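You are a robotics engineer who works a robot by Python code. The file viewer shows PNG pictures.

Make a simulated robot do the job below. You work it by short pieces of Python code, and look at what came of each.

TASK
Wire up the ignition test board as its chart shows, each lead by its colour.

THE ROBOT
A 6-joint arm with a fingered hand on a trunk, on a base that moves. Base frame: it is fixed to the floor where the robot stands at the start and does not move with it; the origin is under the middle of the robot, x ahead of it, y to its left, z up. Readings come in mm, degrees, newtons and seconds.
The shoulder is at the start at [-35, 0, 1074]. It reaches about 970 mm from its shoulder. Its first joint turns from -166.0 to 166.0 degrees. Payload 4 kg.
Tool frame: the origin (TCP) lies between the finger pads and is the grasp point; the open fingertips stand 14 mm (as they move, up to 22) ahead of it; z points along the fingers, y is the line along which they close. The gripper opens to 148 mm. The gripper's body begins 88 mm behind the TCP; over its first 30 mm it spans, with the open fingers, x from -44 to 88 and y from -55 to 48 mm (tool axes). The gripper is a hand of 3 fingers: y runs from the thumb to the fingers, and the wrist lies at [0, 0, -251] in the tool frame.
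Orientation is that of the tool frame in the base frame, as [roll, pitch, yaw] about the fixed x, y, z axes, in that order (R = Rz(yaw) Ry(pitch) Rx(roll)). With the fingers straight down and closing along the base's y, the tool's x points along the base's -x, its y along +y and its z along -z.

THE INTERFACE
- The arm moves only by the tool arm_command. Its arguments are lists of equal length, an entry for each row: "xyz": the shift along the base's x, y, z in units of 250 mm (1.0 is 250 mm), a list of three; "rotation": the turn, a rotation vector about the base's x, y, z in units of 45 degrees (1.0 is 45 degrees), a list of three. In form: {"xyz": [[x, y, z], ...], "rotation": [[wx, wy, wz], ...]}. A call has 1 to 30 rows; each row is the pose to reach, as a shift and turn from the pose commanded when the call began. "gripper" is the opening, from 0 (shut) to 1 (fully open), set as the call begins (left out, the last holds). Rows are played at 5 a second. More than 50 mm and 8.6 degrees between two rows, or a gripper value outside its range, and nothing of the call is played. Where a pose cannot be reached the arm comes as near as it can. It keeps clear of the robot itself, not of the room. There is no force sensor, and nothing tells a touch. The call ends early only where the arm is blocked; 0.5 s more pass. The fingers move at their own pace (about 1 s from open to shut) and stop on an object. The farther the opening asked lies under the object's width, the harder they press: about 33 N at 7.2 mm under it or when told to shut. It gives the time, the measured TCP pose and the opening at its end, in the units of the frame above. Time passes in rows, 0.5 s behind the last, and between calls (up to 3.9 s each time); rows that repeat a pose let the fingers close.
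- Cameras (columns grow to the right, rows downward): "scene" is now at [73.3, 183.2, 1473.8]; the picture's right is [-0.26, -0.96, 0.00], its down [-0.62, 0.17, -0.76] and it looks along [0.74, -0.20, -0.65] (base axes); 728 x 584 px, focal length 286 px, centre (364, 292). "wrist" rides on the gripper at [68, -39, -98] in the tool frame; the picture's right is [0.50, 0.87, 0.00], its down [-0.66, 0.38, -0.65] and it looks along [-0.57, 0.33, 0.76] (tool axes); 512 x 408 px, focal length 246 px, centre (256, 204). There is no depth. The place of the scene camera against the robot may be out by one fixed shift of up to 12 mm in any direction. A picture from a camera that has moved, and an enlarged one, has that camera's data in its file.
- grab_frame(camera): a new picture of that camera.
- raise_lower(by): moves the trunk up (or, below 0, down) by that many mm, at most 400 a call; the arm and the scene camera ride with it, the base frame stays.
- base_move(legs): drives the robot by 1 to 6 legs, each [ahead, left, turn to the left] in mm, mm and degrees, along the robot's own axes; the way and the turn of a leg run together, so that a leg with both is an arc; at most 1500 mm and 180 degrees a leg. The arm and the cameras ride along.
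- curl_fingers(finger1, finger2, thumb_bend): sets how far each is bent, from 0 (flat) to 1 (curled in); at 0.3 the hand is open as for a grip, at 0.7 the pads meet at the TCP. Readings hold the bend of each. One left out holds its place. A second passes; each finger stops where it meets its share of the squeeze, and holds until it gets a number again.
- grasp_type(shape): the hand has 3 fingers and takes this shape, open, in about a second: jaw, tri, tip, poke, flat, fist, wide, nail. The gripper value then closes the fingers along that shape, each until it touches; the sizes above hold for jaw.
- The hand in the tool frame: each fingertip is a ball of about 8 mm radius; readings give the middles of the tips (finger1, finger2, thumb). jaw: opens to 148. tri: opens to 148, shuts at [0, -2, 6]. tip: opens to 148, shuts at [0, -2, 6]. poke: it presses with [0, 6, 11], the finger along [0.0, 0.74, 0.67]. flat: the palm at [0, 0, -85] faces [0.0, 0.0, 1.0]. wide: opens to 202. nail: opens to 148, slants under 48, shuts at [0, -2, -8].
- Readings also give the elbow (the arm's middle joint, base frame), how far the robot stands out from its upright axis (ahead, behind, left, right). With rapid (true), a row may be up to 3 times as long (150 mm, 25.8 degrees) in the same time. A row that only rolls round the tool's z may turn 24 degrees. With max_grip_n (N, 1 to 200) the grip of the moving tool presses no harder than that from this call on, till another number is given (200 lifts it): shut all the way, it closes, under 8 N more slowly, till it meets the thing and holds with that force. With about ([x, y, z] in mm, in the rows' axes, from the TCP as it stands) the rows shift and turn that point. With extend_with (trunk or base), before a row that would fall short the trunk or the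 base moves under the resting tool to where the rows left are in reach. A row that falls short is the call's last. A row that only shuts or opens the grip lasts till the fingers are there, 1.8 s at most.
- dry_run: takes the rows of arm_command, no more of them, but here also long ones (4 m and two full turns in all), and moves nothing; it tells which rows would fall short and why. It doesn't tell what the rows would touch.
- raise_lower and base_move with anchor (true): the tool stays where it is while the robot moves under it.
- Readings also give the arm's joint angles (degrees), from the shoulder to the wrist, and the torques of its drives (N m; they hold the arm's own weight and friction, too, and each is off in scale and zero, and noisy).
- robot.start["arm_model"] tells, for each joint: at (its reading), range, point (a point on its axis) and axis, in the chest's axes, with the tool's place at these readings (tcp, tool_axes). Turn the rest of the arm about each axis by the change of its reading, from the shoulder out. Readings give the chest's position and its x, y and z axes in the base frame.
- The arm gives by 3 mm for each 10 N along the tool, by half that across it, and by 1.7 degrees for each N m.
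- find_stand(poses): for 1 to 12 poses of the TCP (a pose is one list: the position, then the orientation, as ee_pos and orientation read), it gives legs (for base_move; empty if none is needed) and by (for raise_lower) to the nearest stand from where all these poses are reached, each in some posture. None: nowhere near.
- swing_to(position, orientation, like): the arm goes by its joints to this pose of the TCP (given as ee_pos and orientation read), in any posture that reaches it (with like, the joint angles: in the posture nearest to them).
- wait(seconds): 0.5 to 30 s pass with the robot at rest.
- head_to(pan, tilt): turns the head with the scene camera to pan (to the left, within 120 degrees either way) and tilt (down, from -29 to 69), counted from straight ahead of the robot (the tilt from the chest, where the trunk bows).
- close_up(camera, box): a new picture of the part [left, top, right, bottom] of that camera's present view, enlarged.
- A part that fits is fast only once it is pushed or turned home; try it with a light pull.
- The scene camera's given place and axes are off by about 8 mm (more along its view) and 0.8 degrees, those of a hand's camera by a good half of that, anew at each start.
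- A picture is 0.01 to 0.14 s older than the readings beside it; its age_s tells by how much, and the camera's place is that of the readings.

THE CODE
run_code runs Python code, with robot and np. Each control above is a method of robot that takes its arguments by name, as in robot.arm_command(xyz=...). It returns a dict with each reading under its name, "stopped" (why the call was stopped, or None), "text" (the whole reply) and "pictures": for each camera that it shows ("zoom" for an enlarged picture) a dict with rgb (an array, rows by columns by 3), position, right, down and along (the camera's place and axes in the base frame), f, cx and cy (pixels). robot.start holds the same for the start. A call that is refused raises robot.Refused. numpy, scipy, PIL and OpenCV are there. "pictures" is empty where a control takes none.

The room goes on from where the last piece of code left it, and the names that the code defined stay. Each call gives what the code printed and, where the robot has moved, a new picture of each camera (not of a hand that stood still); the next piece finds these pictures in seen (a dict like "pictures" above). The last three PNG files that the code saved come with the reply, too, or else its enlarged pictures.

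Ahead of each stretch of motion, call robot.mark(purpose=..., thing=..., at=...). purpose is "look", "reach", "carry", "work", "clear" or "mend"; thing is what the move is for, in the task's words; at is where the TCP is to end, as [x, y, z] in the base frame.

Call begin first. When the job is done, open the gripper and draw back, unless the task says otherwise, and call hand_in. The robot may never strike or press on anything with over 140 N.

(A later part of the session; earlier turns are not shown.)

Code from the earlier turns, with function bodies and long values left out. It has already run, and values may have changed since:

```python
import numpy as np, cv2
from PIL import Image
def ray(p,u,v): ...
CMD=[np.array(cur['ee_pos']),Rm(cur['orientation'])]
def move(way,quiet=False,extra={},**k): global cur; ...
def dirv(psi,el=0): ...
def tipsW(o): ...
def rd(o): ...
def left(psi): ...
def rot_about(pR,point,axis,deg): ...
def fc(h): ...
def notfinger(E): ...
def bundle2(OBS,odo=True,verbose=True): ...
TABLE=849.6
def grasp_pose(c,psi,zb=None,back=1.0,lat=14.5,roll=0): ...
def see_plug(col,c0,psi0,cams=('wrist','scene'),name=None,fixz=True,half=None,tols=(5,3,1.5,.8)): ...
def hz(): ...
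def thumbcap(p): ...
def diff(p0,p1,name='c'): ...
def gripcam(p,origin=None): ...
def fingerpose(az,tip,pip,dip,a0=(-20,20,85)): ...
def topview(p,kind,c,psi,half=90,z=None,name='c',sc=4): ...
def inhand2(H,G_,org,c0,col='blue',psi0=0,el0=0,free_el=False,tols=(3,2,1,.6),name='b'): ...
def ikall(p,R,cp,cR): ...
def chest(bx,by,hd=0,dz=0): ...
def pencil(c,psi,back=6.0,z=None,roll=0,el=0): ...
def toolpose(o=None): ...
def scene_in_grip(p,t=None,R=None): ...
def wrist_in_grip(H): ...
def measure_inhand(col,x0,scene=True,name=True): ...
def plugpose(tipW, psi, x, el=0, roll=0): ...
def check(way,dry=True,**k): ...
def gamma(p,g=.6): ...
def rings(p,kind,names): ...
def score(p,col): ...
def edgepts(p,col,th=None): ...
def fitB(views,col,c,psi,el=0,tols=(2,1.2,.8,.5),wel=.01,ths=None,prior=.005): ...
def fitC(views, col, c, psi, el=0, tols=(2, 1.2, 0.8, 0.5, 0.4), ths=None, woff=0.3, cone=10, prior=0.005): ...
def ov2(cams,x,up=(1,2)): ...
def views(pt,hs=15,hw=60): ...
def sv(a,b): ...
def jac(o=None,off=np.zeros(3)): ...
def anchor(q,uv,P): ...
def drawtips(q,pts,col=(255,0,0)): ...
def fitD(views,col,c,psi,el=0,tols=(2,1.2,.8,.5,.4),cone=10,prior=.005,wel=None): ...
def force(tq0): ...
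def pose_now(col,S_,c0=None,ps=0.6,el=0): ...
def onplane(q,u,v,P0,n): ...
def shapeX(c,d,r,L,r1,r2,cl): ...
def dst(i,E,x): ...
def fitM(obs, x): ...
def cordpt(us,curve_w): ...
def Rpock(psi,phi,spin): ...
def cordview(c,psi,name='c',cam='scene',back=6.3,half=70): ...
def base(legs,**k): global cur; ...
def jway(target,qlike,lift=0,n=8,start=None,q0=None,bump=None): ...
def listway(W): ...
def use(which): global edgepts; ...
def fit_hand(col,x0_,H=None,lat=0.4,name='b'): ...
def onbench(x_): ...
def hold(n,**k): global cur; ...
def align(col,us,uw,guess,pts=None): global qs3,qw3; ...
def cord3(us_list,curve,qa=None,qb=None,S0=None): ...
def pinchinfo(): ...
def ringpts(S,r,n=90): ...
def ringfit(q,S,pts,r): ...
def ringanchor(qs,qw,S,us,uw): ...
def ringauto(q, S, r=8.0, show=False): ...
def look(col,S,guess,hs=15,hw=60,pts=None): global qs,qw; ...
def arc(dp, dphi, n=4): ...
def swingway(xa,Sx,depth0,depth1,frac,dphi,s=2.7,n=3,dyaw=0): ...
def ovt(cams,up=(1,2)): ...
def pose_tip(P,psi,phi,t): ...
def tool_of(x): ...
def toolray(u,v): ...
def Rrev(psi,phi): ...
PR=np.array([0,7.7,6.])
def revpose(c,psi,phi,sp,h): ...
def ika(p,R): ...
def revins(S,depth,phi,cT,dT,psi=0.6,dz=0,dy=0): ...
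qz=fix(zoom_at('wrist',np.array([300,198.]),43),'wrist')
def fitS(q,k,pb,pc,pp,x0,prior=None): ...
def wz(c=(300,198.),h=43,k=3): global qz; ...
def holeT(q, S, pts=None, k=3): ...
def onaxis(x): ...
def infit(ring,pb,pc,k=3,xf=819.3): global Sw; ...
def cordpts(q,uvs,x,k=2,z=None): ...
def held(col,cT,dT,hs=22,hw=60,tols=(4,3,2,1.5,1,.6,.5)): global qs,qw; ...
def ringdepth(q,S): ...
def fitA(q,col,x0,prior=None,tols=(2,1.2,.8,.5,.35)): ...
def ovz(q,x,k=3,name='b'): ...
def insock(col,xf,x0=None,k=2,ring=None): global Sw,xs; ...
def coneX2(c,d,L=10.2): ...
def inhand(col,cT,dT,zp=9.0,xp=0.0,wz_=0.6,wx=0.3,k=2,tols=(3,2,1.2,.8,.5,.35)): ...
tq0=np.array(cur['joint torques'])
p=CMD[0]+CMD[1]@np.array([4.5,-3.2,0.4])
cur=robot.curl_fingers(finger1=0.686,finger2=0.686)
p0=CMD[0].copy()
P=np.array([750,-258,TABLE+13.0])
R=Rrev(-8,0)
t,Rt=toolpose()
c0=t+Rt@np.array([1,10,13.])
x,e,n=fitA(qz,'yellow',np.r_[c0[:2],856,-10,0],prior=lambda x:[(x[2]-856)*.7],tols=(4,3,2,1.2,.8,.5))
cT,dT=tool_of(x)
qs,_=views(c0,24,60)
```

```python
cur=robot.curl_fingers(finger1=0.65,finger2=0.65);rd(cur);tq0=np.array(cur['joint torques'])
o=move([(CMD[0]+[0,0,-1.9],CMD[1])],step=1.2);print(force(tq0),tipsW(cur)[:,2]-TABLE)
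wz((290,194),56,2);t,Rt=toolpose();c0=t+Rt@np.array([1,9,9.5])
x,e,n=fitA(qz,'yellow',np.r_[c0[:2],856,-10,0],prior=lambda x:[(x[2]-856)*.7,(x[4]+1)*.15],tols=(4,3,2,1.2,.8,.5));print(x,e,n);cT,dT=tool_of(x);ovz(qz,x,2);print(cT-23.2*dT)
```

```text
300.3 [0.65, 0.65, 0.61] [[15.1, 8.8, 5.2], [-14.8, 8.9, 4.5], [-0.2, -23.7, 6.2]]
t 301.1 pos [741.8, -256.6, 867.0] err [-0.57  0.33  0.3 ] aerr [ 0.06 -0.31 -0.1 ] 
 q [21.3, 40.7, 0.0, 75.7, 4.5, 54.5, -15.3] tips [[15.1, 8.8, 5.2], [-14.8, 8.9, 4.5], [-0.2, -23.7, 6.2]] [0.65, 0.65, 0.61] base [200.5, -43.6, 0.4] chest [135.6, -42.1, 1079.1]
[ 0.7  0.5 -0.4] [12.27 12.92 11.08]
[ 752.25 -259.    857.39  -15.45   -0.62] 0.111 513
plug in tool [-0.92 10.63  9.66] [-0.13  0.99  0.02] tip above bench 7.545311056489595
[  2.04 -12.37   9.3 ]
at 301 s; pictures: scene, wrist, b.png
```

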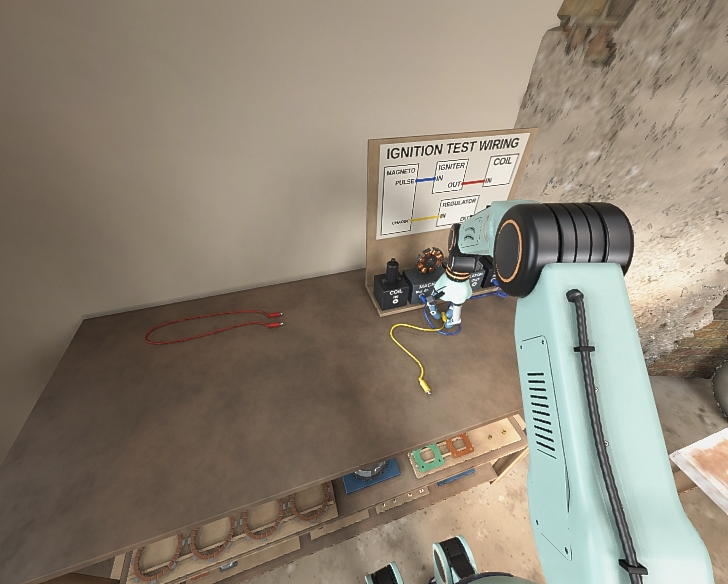

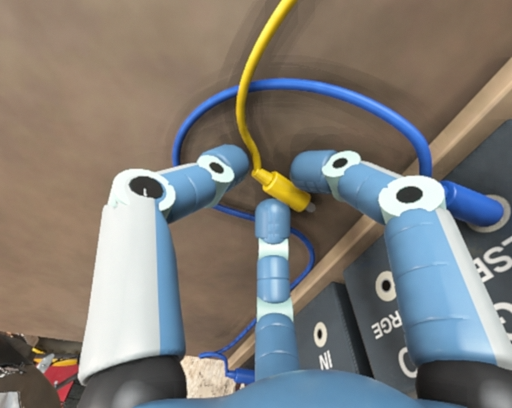

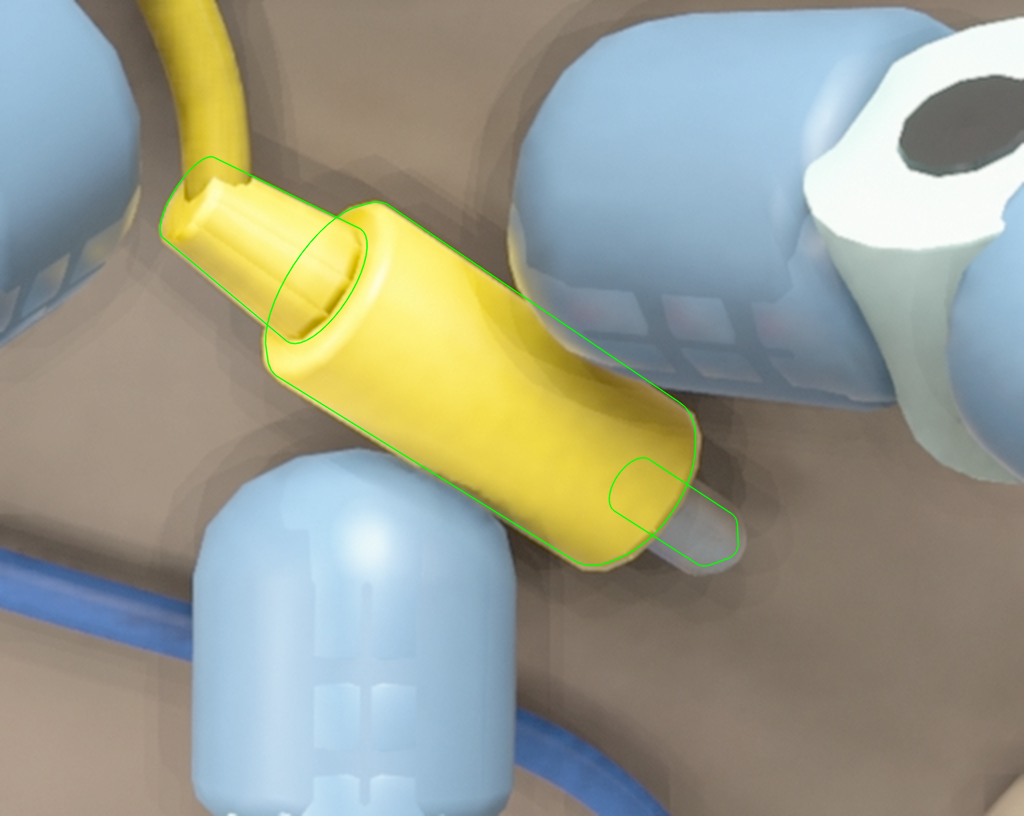

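```python
off=CMD[0]-np.array(cur['ee_pos'])
p,R=rot_about((CMD[0],CMD[1]),x[:3]-4*dirv(x[3])+off,[0,0,1],-5.5);p=p+R@np.array([-1.0,-0.5,1.4])
o=move([(p,R)],step=1.2,astep=3);print(force(tq0),tipsW(cur)[:,2]-TABLE)
wz((290,194),56,2)
x,e,n=fitA(qz,'yellow',x,prior=lambda x:[(x[2]-856)*.7,(x[4]+1)*.15],tols=(4,3,2,1.2,.8,.5));print(x,e,n);cT,dT=tool_of(x);ovz(qz,x,2);print(cT-23.2*dT)
```

```text
t 301.9 pos [742.0, -257.7, 866.0] err [ 0.19 -0.54  0.7 ] aerr [ 0.05 -0.22  0.1 ] 
 q [21.4, 40.8, 0.0, 75.7, 4.5, 54.4, -10.0] tips [[15.1, 8.8, 5.2], [-14.8, 8.9, 4.5], [-0.2, -23.7, 6.2]] [0.65, 0.65, 0.61] base [200.5, -43.6, 0.4] chest [135.6, -42.2, 1079.1]
[-0.1  0.7  1. ] [11.26 11.91 10.12]
[ 751.04 -259.62  856.04  -17.21   -1.22] 0.1 540
plug in tool [0.21 9.21 9.99] [-0.07  1.    0.02] tip above bench 5.955999318156273
[  1.75 -13.94   9.42]
at 302 s; pictures: scene, wrist, b.png
```

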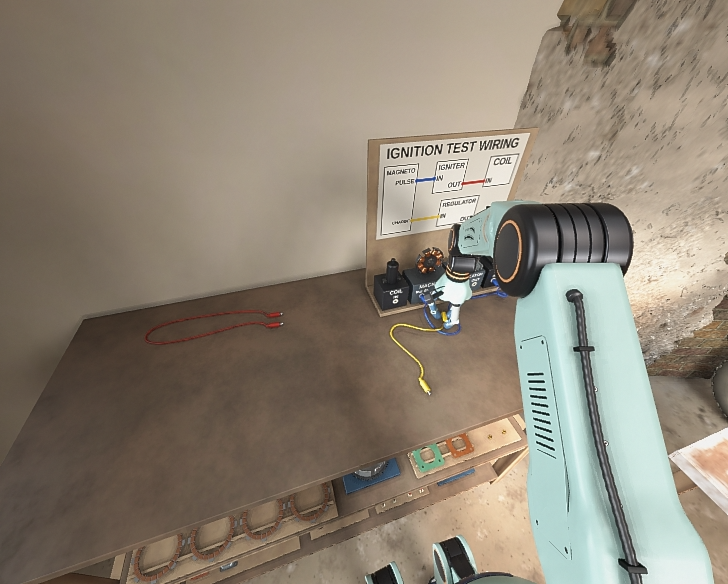

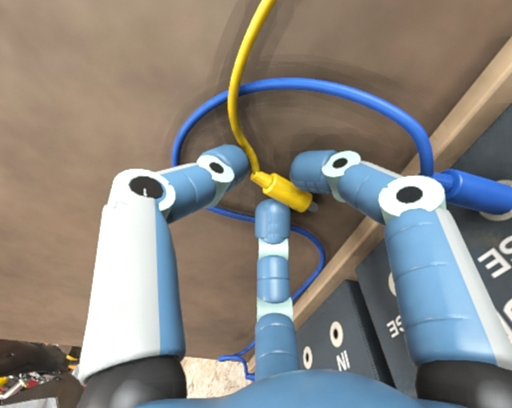

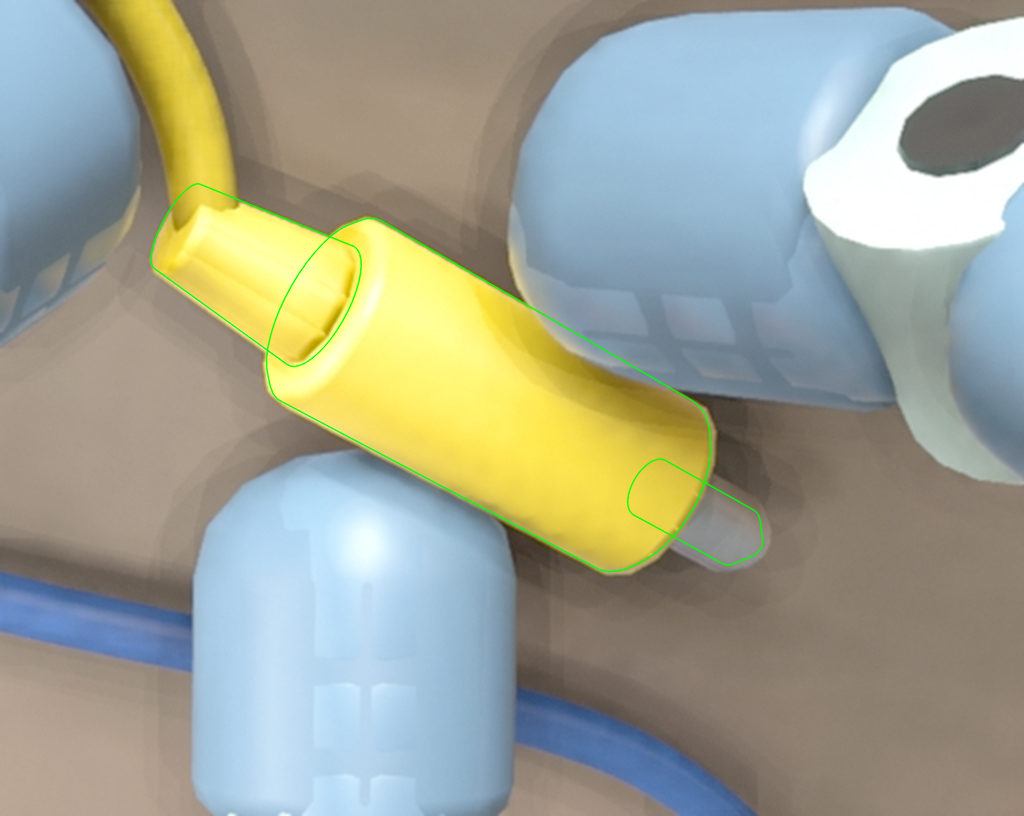

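```python
p=CMD[0]+CMD[1]@np.array([0,-1.5,0.9])
o=move([(p,CMD[1])],step=1.2);print(force(tq0),tipsW(cur)[:,2]-TABLE)
cur=robot.curl_fingers(finger1=0.682,finger2=0.682);rd(cur);print(force(tq0),cur['ee_pos'])
wz((290,194),56,2)
xw,cT,dT=inhand('yellow',cT,dT,zp=9.3,wz_=.3)
```

```text
t 302.6 pos [740.8, -257.1, 865.3] err [ 0.44 -0.29  0.9 ] aerr [ 0.03 -0.32  0.1 ] 
 q [21.4, 40.6, 0.0, 76.2, 4.5, 54.0, -10.0] tips [[15.1, 8.8, 5.2], [-14.8, 8.9, 4.5], [-0.2, -23.7, 6.2]] [0.65, 0.65, 0.61] base [200.5, -43.6, 0.4] chest [135.6, -42.1, 1079.1]
[ 0.   0.3 -0.4] [10.57 11.22  9.38]
303.9 [0.67, 0.67, 0.61] [[11.3, 5.5, 7.1], [-12.1, 6.4, 6.9], [-0.2, -23.7, 6.2]]
[-0.  -0.2 -3.7] [740.2, -257.6, 866.4]
plug [ 750.45 -258.03  857.    -17.7    -0.91] 0.127 427
plug in tool [ 1.94 10.    9.48] [-0.07  1.    0.02] tip above bench 7.032874378488145
cone end in tool [  3.68 -13.13   8.95]
at 304 s; pictures: scene, wrist, b.png
```

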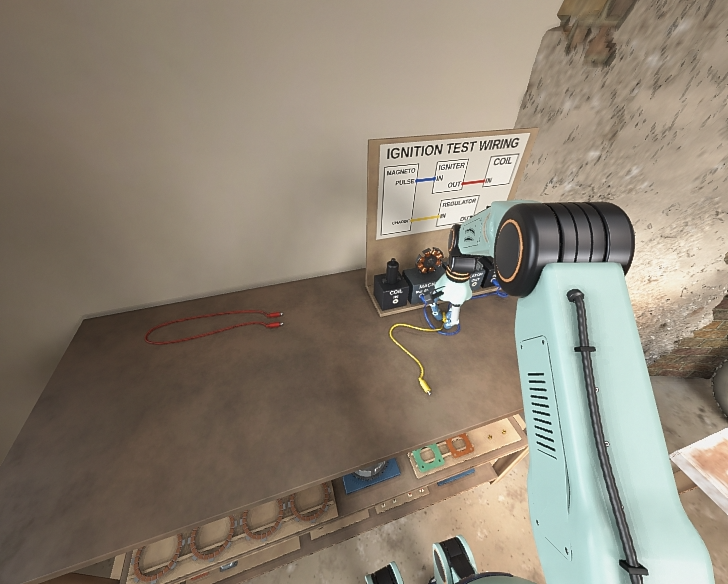

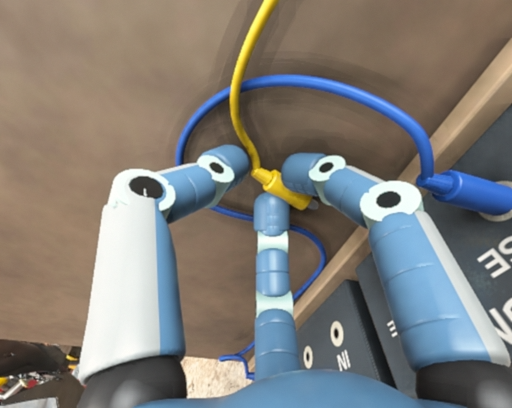

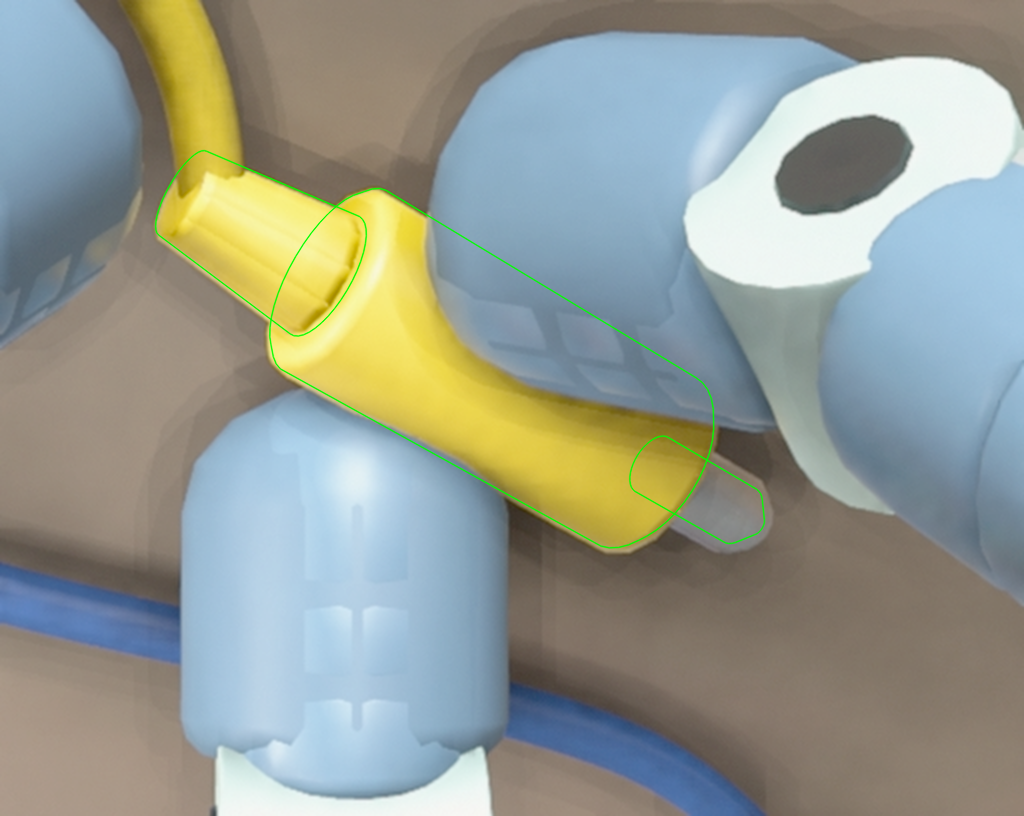

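```python
robot.mark(purpose='carry',thing='first yellow plug to MAGNETO CHARGE',at=[782.,-276.,899.])
p0=CMD[0].copy()
o=move([(p0+[0,0,1.5],CMD[1]),(p0+[0,0,3],CMD[1]),(p0+[0,0,6],CMD[1]),(p0+[3,-2,18],CMD[1])],step=3.5)
wz((290,194),56,2)
xw,cT,dT=inhand('yellow',cT,dT,zp=9.3,wz_=.3)
```

```text
t 305.4 pos [741.8, -259.4, 882.7] err [-1.56 -0.59  0.3 ] aerr [ 0.07 -0.12  0.1 ] 
 q [21.5, 39.6, 0.0, 74.9, 4.4, 56.4, -10.0] tips [[11.3, 5.5, 7.1], [-12.1, 6.7, 6.9], [-0.2, -23.7, 6.2]] [0.67, 0.66, 0.61] base [200.5, -43.6, 0.4] chest [135.6, -42.1, 1079.1]
plug [ 752.65 -261.12  871.84  -12.68    2.9 ] 0.158 405
plug in tool [ 0.82 10.94 10.88] [ 0.01  1.   -0.05] tip above bench 23.399447838642914
cone end in tool [  0.52 -12.24  12.01]
at 305 s; pictures: scene, wrist, b.png
```

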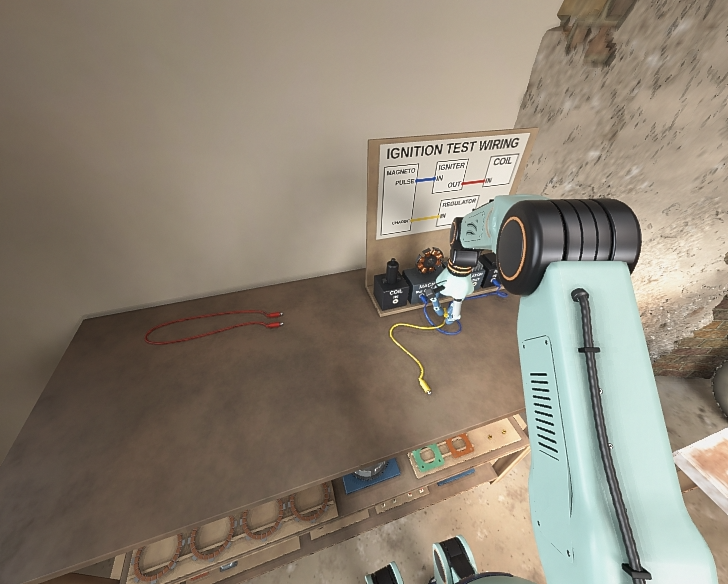

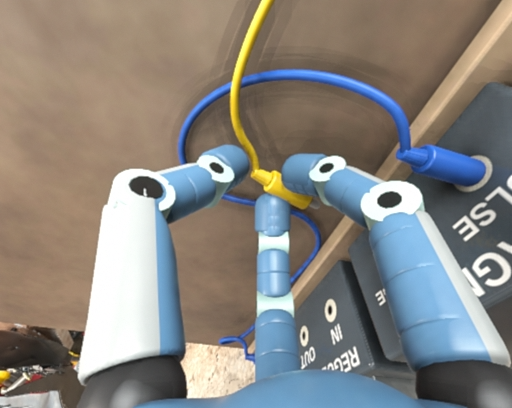

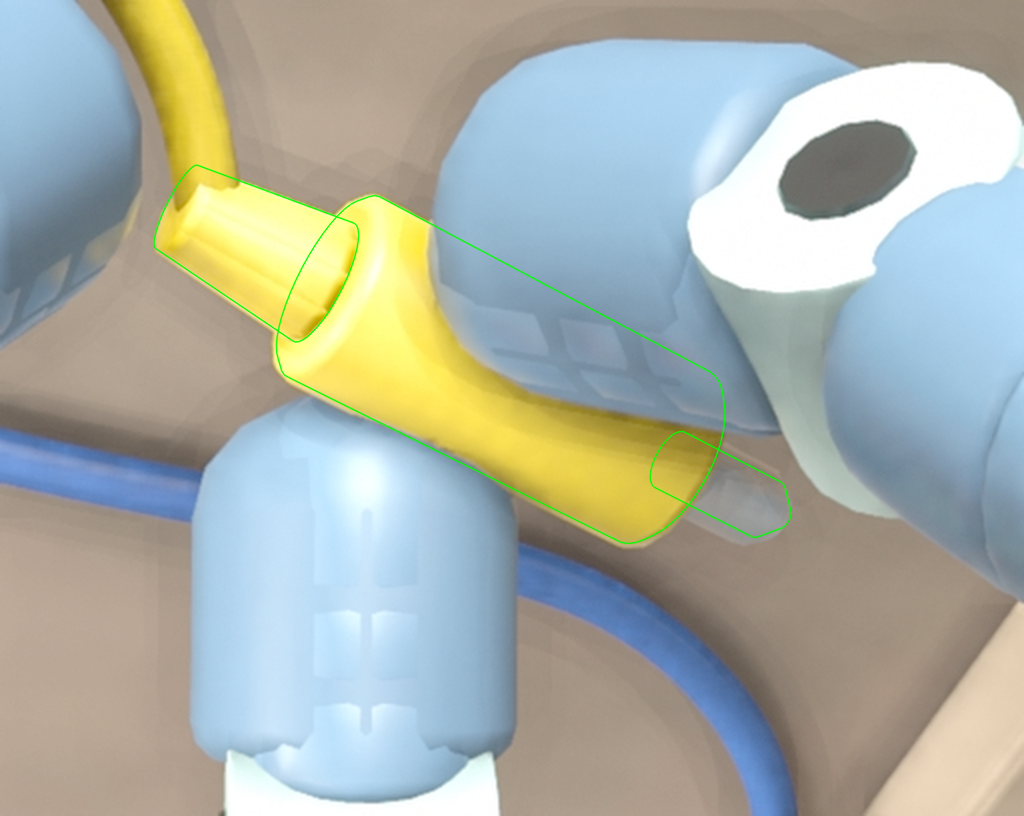

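```python
cT=np.array([1.0,10.4,10.0]);dT=np.array([-0.03,1,0.0]);dT/=np.linalg.norm(dT)
Sc=np.array([819.3,-275.0,891.3])
p,R=revins(Sc,-4.5,8,cT,dT,psi=1.5);p=p-[-0.7,-0.5,0]
o=move([(p+[-14,3,-3],Rrev(-4,5)),(p,R)],step=9,astep=4)
wz((292,198),52,3);tq0=np.array(cur['joint torques'])
```

```text
t 307.2 pos [781.7, -277.1, 896.4] err [-0.16 -1.27 -0.27] aerr [-0.1 -0.1 -0.1] 
 q [23.1, 40.5, 0.0, 71.3, 8.9, 52.1, -28.6] tips [[11.3, 5.5, 7.1], [-12.1, 6.7, 6.9], [-0.2, -23.7, 6.2]] [0.67, 0.66, 0.61] base [200.5, -43.6, 0.4] chest [135.7, -42.1, 1079.1]
at 307 s; pictures: scene, wrist, b.png
```

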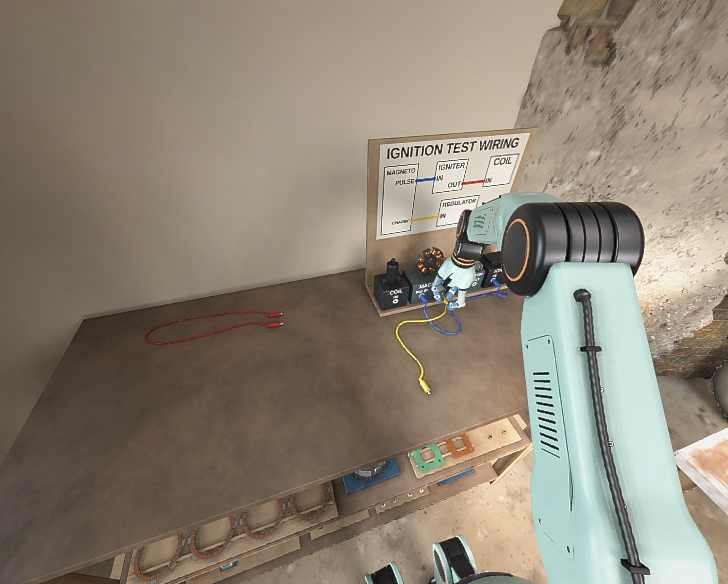

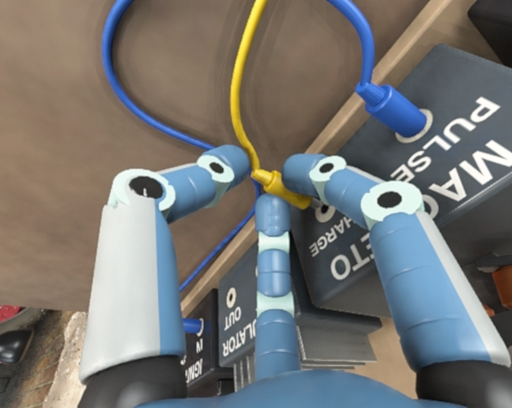

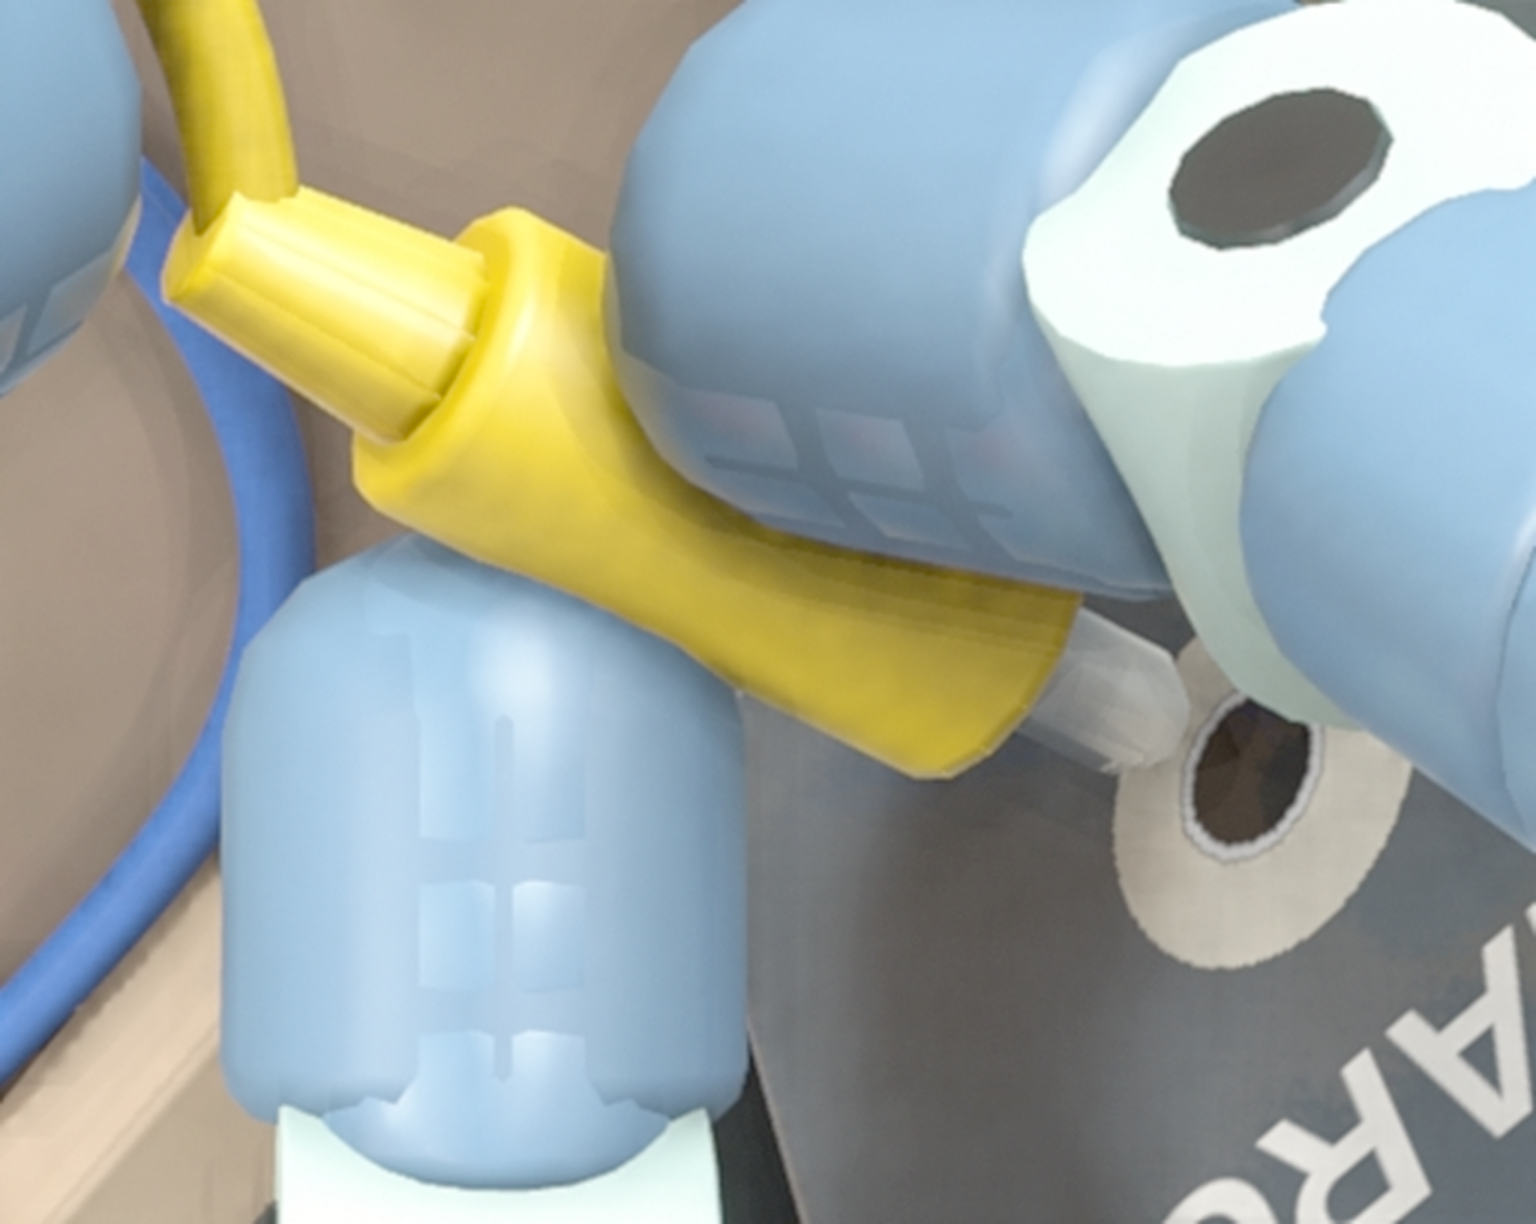

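```python
pb=[(455,238),(480,218),(515,207),(560,230),(605,254),(354,428),(354,478),(372,505),(410,526),(745,692),(830,733),(915,775),(950,775),(990,750),(1030,703),(1065,650),(1081,600)]
pc=[(302,187),(380,212),(452,238),(185,218),(165,262),(164,299),(260,365),(350,424)]
t,Rt=toolpose();d=Rt@dT;x0=np.r_[t+Rt@cT,np.degrees(np.arctan2(d[1],d[0])),np.degrees(np.arcsin(d[2]))]
o_,d_=ray(qz,1253/3,773/3);Sw=o_+d_*(819.0-o_[0])/d_[0];print('S',Sw)
def scan(pb,pc,zs=(9,10,11,12),k=3):
    res=[]
    for zz in (None,)+tuple(zs):
        x,fu=fitS(qz,k,pb,pc,[],x0,prior=None if zz is None else (lambda x:[(Rt.T@(x[:3]-t))[2]-zz]));d=dirv(x[3],x[4]);res.append(x)
        print(zz,x[3:],np.sqrt((fu**2).mean()).round(3),'tool',Rt.T@(x[:3]-t),Rt.T@d,'cone end',Rt.T@(x[:3]-23.2*d-t),'tip-S',x[:3]+22.2*d-Sw)
    return res
res=scan(pb,pc)
```

```text
S [ 819.   -274.92  891.75]
None [-0.21  7.32] 0.085 tool [2.12 9.15 9.02] [-0.03  1.    0.01] cone end [  2.77 -14.04   8.7 ] tip-S [-5.01  0.1  -0.16]
9 [-0.23  7.29] 0.083 tool [2.13 9.14 9.  ] [-0.03  1.    0.01] cone end [  2.79 -14.05   8.67] tip-S [-5.01  0.1  -0.16]
10 [1.29 9.92] 0.093 tool [1.58 9.61 9.95] [-0.    1.   -0.03] cone end [  1.63 -13.58  10.69] tip-S [-4.56  0.15 -0.03]
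11 [ 3.17 13.07] 0.123 tool [ 1.06 10.05 10.87] [ 0.03  1.   -0.09] cone end [  0.38 -13.05  12.88] tip-S [-4.25  0.34  0.33]
12 [ 4.37 15.12] 0.177 tool [ 0.58 10.45 11.7 ] [ 0.05  0.99 -0.12] cone end [ -0.57 -12.55  14.55] tip-S [-3.96  0.3   0.33]
at 307 s; pictures: none, as the robot has not moved
```

```python
cT=np.array([1.7,9.5,9.7]);dT=np.array([-0.005,1,-0.02]);dT/=np.linalg.norm(dT)
p=CMD[0]+[6.2,0,0.3]
robot.mark(purpose='work',thing='first yellow plug into MAGNETO CHARGE',at=list(map(float,p)))
o=move([(p,CMD[1])],step=2.2);print(force(tq0))
wz((292,198),52,3)
```

```text
t 308.2 pos [786.5, -275.7, 896.0] err [-1.56  0.13 -0.97] aerr [ 0.  -0.1 -0.2] 
 q [22.8, 41.3, 0.0, 69.6, 8.7, 53.1, -28.2] tips [[11.3, 5.5, 7.1], [-12.1, 6.7, 6.9], [-0.2, -23.7, 6.2]] [0.67, 0.67, 0.61] base [200.5, -43.6, 0.4] chest [135.5, -42.1, 1079.1]
[1.3 0.2 0.2]
at 308 s; pictures: scene, wrist, b.png
```

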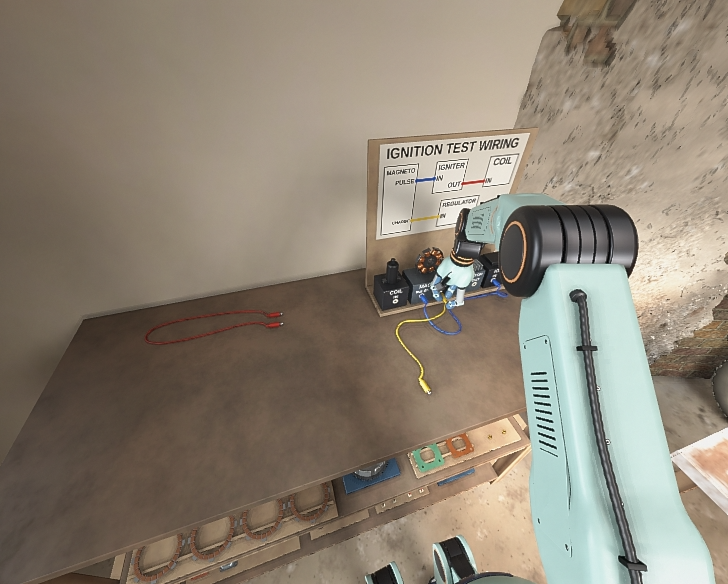

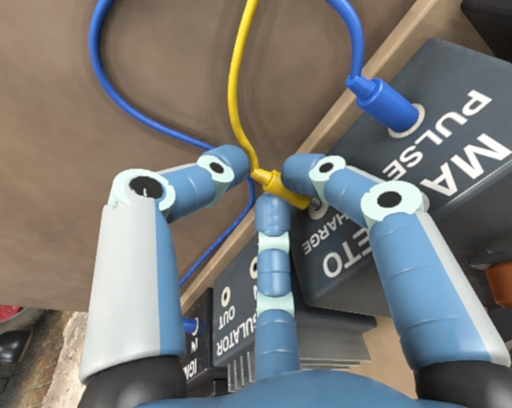

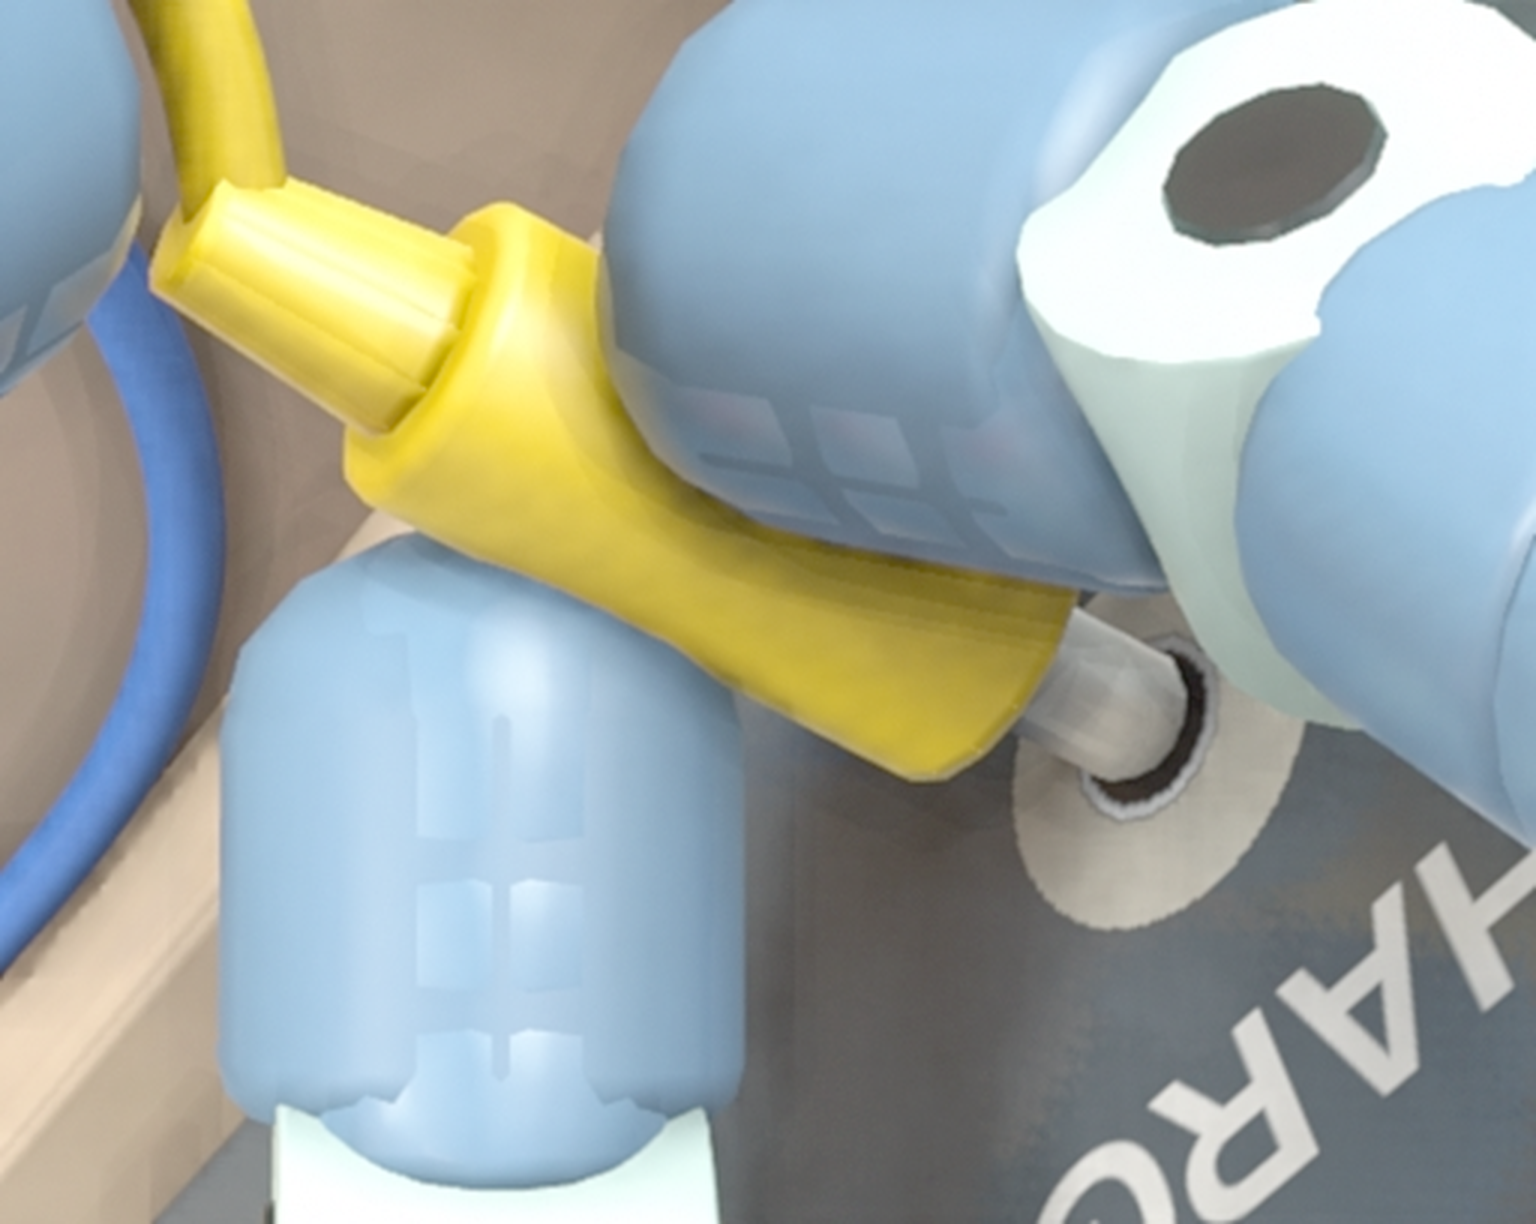

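```python
p1=CMD[0]+[1.1,-0.3,1.0];p2=CMD[0]+[1.0,-0.7,4.6]
o=move([(p1,CMD[1]),(p2,CMD[1])],step=1.3);print(force(tq0))
wz((292,198),52,3)
```

```text
t 309.3 pos [787.9, -277.3, 901.1] err [-1.16 -0.77 -0.47] aerr [ 0.  -0.1 -0.2] 
 q [22.8, 41.1, 0.0, 69.1, 8.6, 53.7, -28.0] tips [[10.2, 4.8, 6.5], [-12.1, 6.7, 6.9], [-0.2, -23.7, 6.2]] [0.67, 0.67, 0.61] base [200.5, -43.6, 0.4] chest [135.6, -42.1, 1079.1]
[ 0.8 -0.2  1.1]
at 309 s; pictures: scene, wrist, b.png
```

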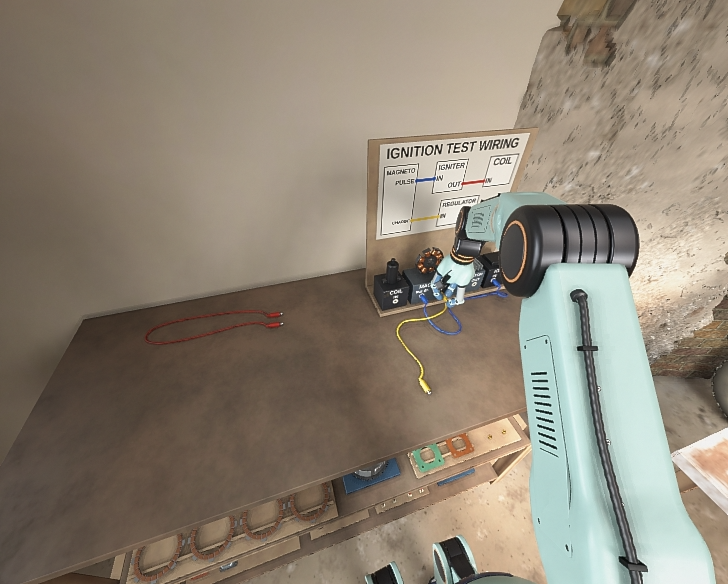

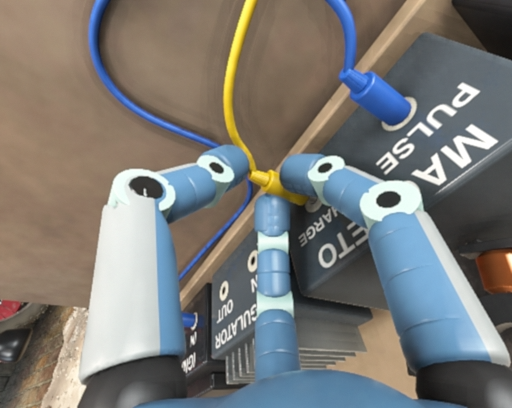

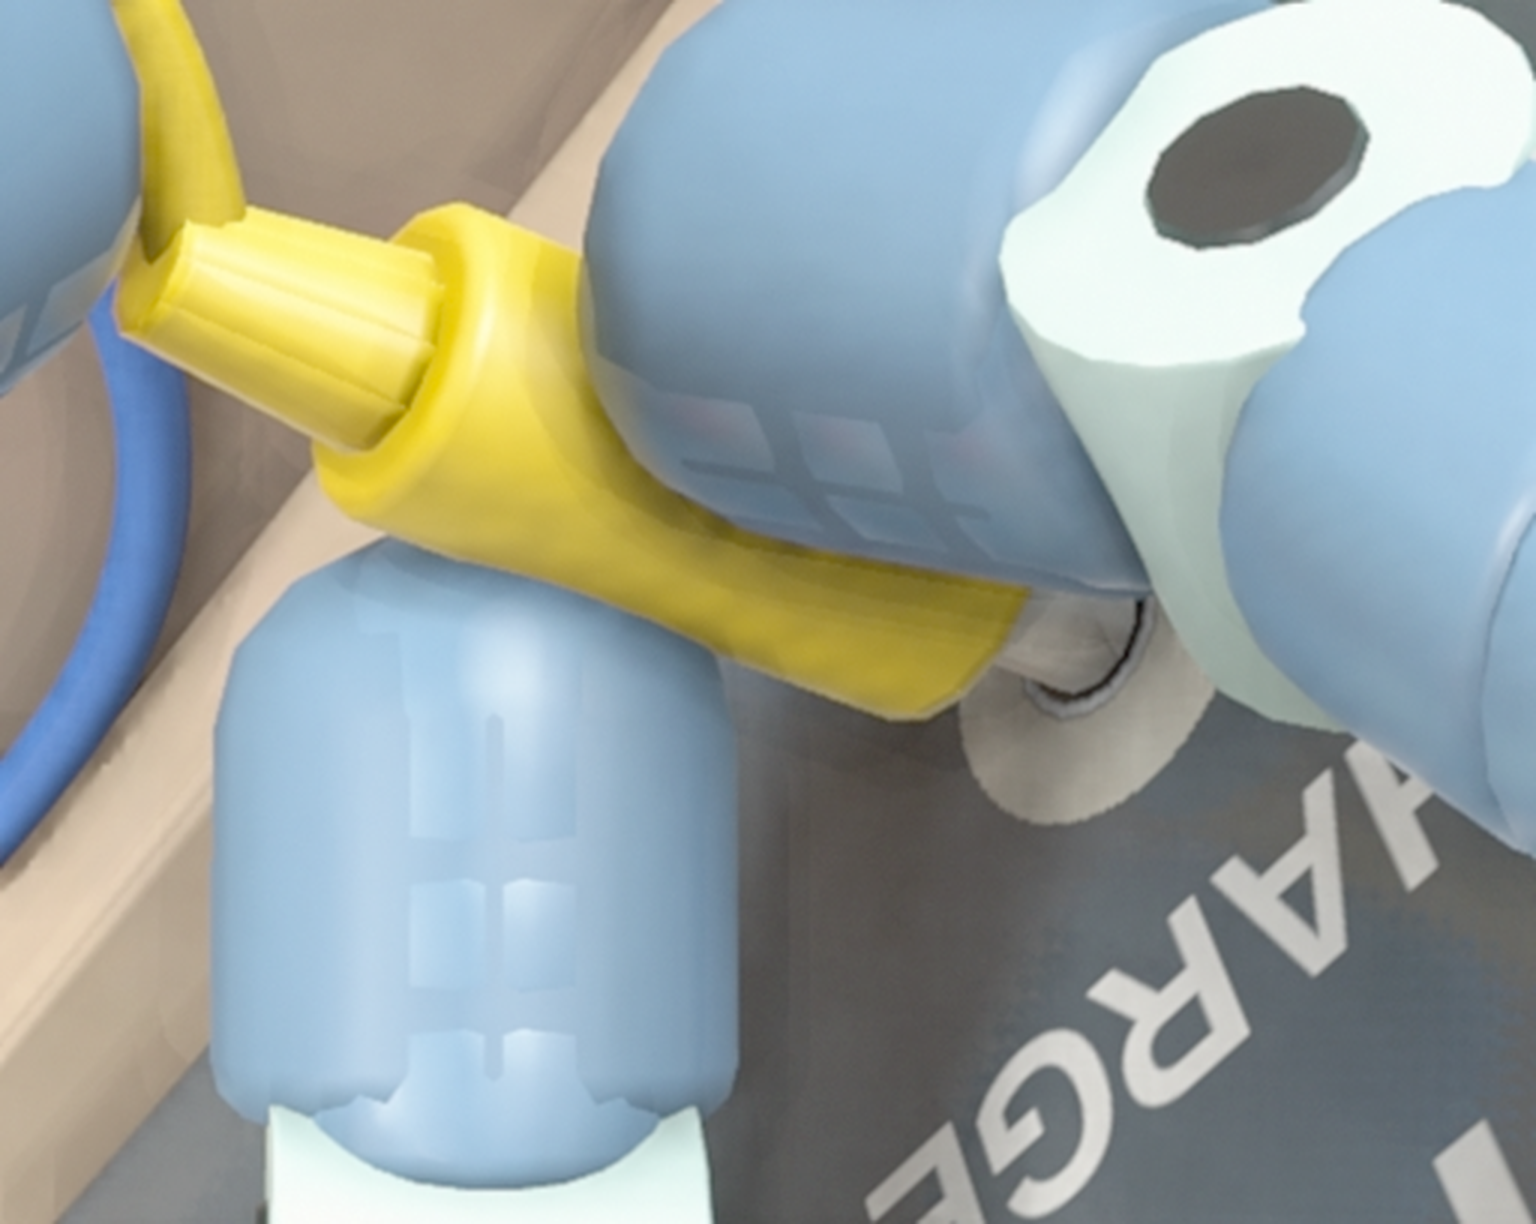

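```python
pb=[(392,238),(425,214),(463,202),(520,226),(580,253),(315,440),(320,485),(345,513),(380,529),(725,656),(810,689),(885,717),(925,717),(960,693),(1000,645),(1028,590)]
pc=[(250,206),(320,224),(388,240),(130,250),(116,295),(119,333),(215,386),(310,431)]
t,Rt=toolpose()
b=ringfit(qz,Sw,np.array([(959,705),(965,750),(990,797),(1025,820),(1060,825),(1110,810),(1160,772),(1213,695)],float)/3,8.1);o_,d_=ray(qz,*b[0]);Sw=o_+d_*(819.0-o_[0])/d_[0];print('S',Sw,b[1])
x0=np.r_[Sw-20*dirv(0,0),0,0];res=scan(pb,pc);print(tipsW(cur)-Sw)
```

```text
S [ 819.   -275.31  892.39] [0.4 0.4 0.3 0.2 0.3 0.4 0.4 0.3]
None [1.7  0.49] 0.082 tool [ 1.22  8.84 10.  ] [0.01 0.99 0.13] cone end [  1.06 -14.15   6.93] tip-S [1.22 0.12 0.24]
9 [ 0.7  -1.21] 0.088 tool [1.8  8.37 9.03] [-0.01  0.99  0.16] cone end [  2.04 -14.53   5.28] tip-S [0.61 0.29 0.48]
10 [1.7  0.49] 0.081 tool [ 1.22  8.84 10.  ] [0.01 0.99 0.13] cone end [  1.06 -14.15   6.93] tip-S [1.22 0.12 0.24]
11 [2.7  2.15] 0.091 tool [ 0.66  9.31 10.95] [0.02 0.99 0.1 ] cone end [  0.1  -13.76   8.55] tip-S [ 1.8  -0.04  0.01]
12 [3.87 4.07] 0.118 tool [ 0.11  9.76 11.9 ] [0.04 1.   0.07] cone end [ -0.93 -13.36  10.28] tip-S [ 2.33 -0.13 -0.12]
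[[-25.66   8.33   2.95]
 [-23.22 -13.92   2.82]
 [-53.68  -2.7   -0.77]]
at 309 s; pictures: none, as the robot has not moved
```

```python
def push(dx,dphi,dy=0,dz=0,about=-44,**k):
    off=CMD[0]-np.array(cur['ee_pos'])
    p,R=rot_about((CMD[0],CMD[1]),Sw+[about,0,0]+off,left(0.6),-dphi);p=p+[dx,dy,dz]
    o=move([(p,R)],step=1.8,astep=2,**k);print('F',force(tq0));wz((288,196),54,3)
    print('tips-S',(tipsW(cur)-Sw).round(1).tolist())
push(7,4.5,dy=1.2,dz=0.2,extra={'max_grip_n':20})
```

```text
t 310.7 pos [794.7, -275.9, 902.4] err [-0.63 -0.56 -0.35] aerr [-0.24  0.29 -0.2 ] 
 q [23.1, 39.5, 0.0, 72.6, 11.3, 48.1, -30.2] tips [[10.1, 6.3, 6.3], [-9.8, 6.1, 5.2], [-0.2, -23.7, 6.2]] [0.68, 0.68, 0.61] base [200.5, -43.6, 0.4] chest [135.7, -42.1, 1079.1]
F [ 0.6 -0.4 -0.7]
tips-S [[-17.0, 9.6, 5.1], [-17.0, -10.2, 6.3], [-46.1, -1.3, -1.1]]
at 311 s; pictures: scene, wrist, b.png
```

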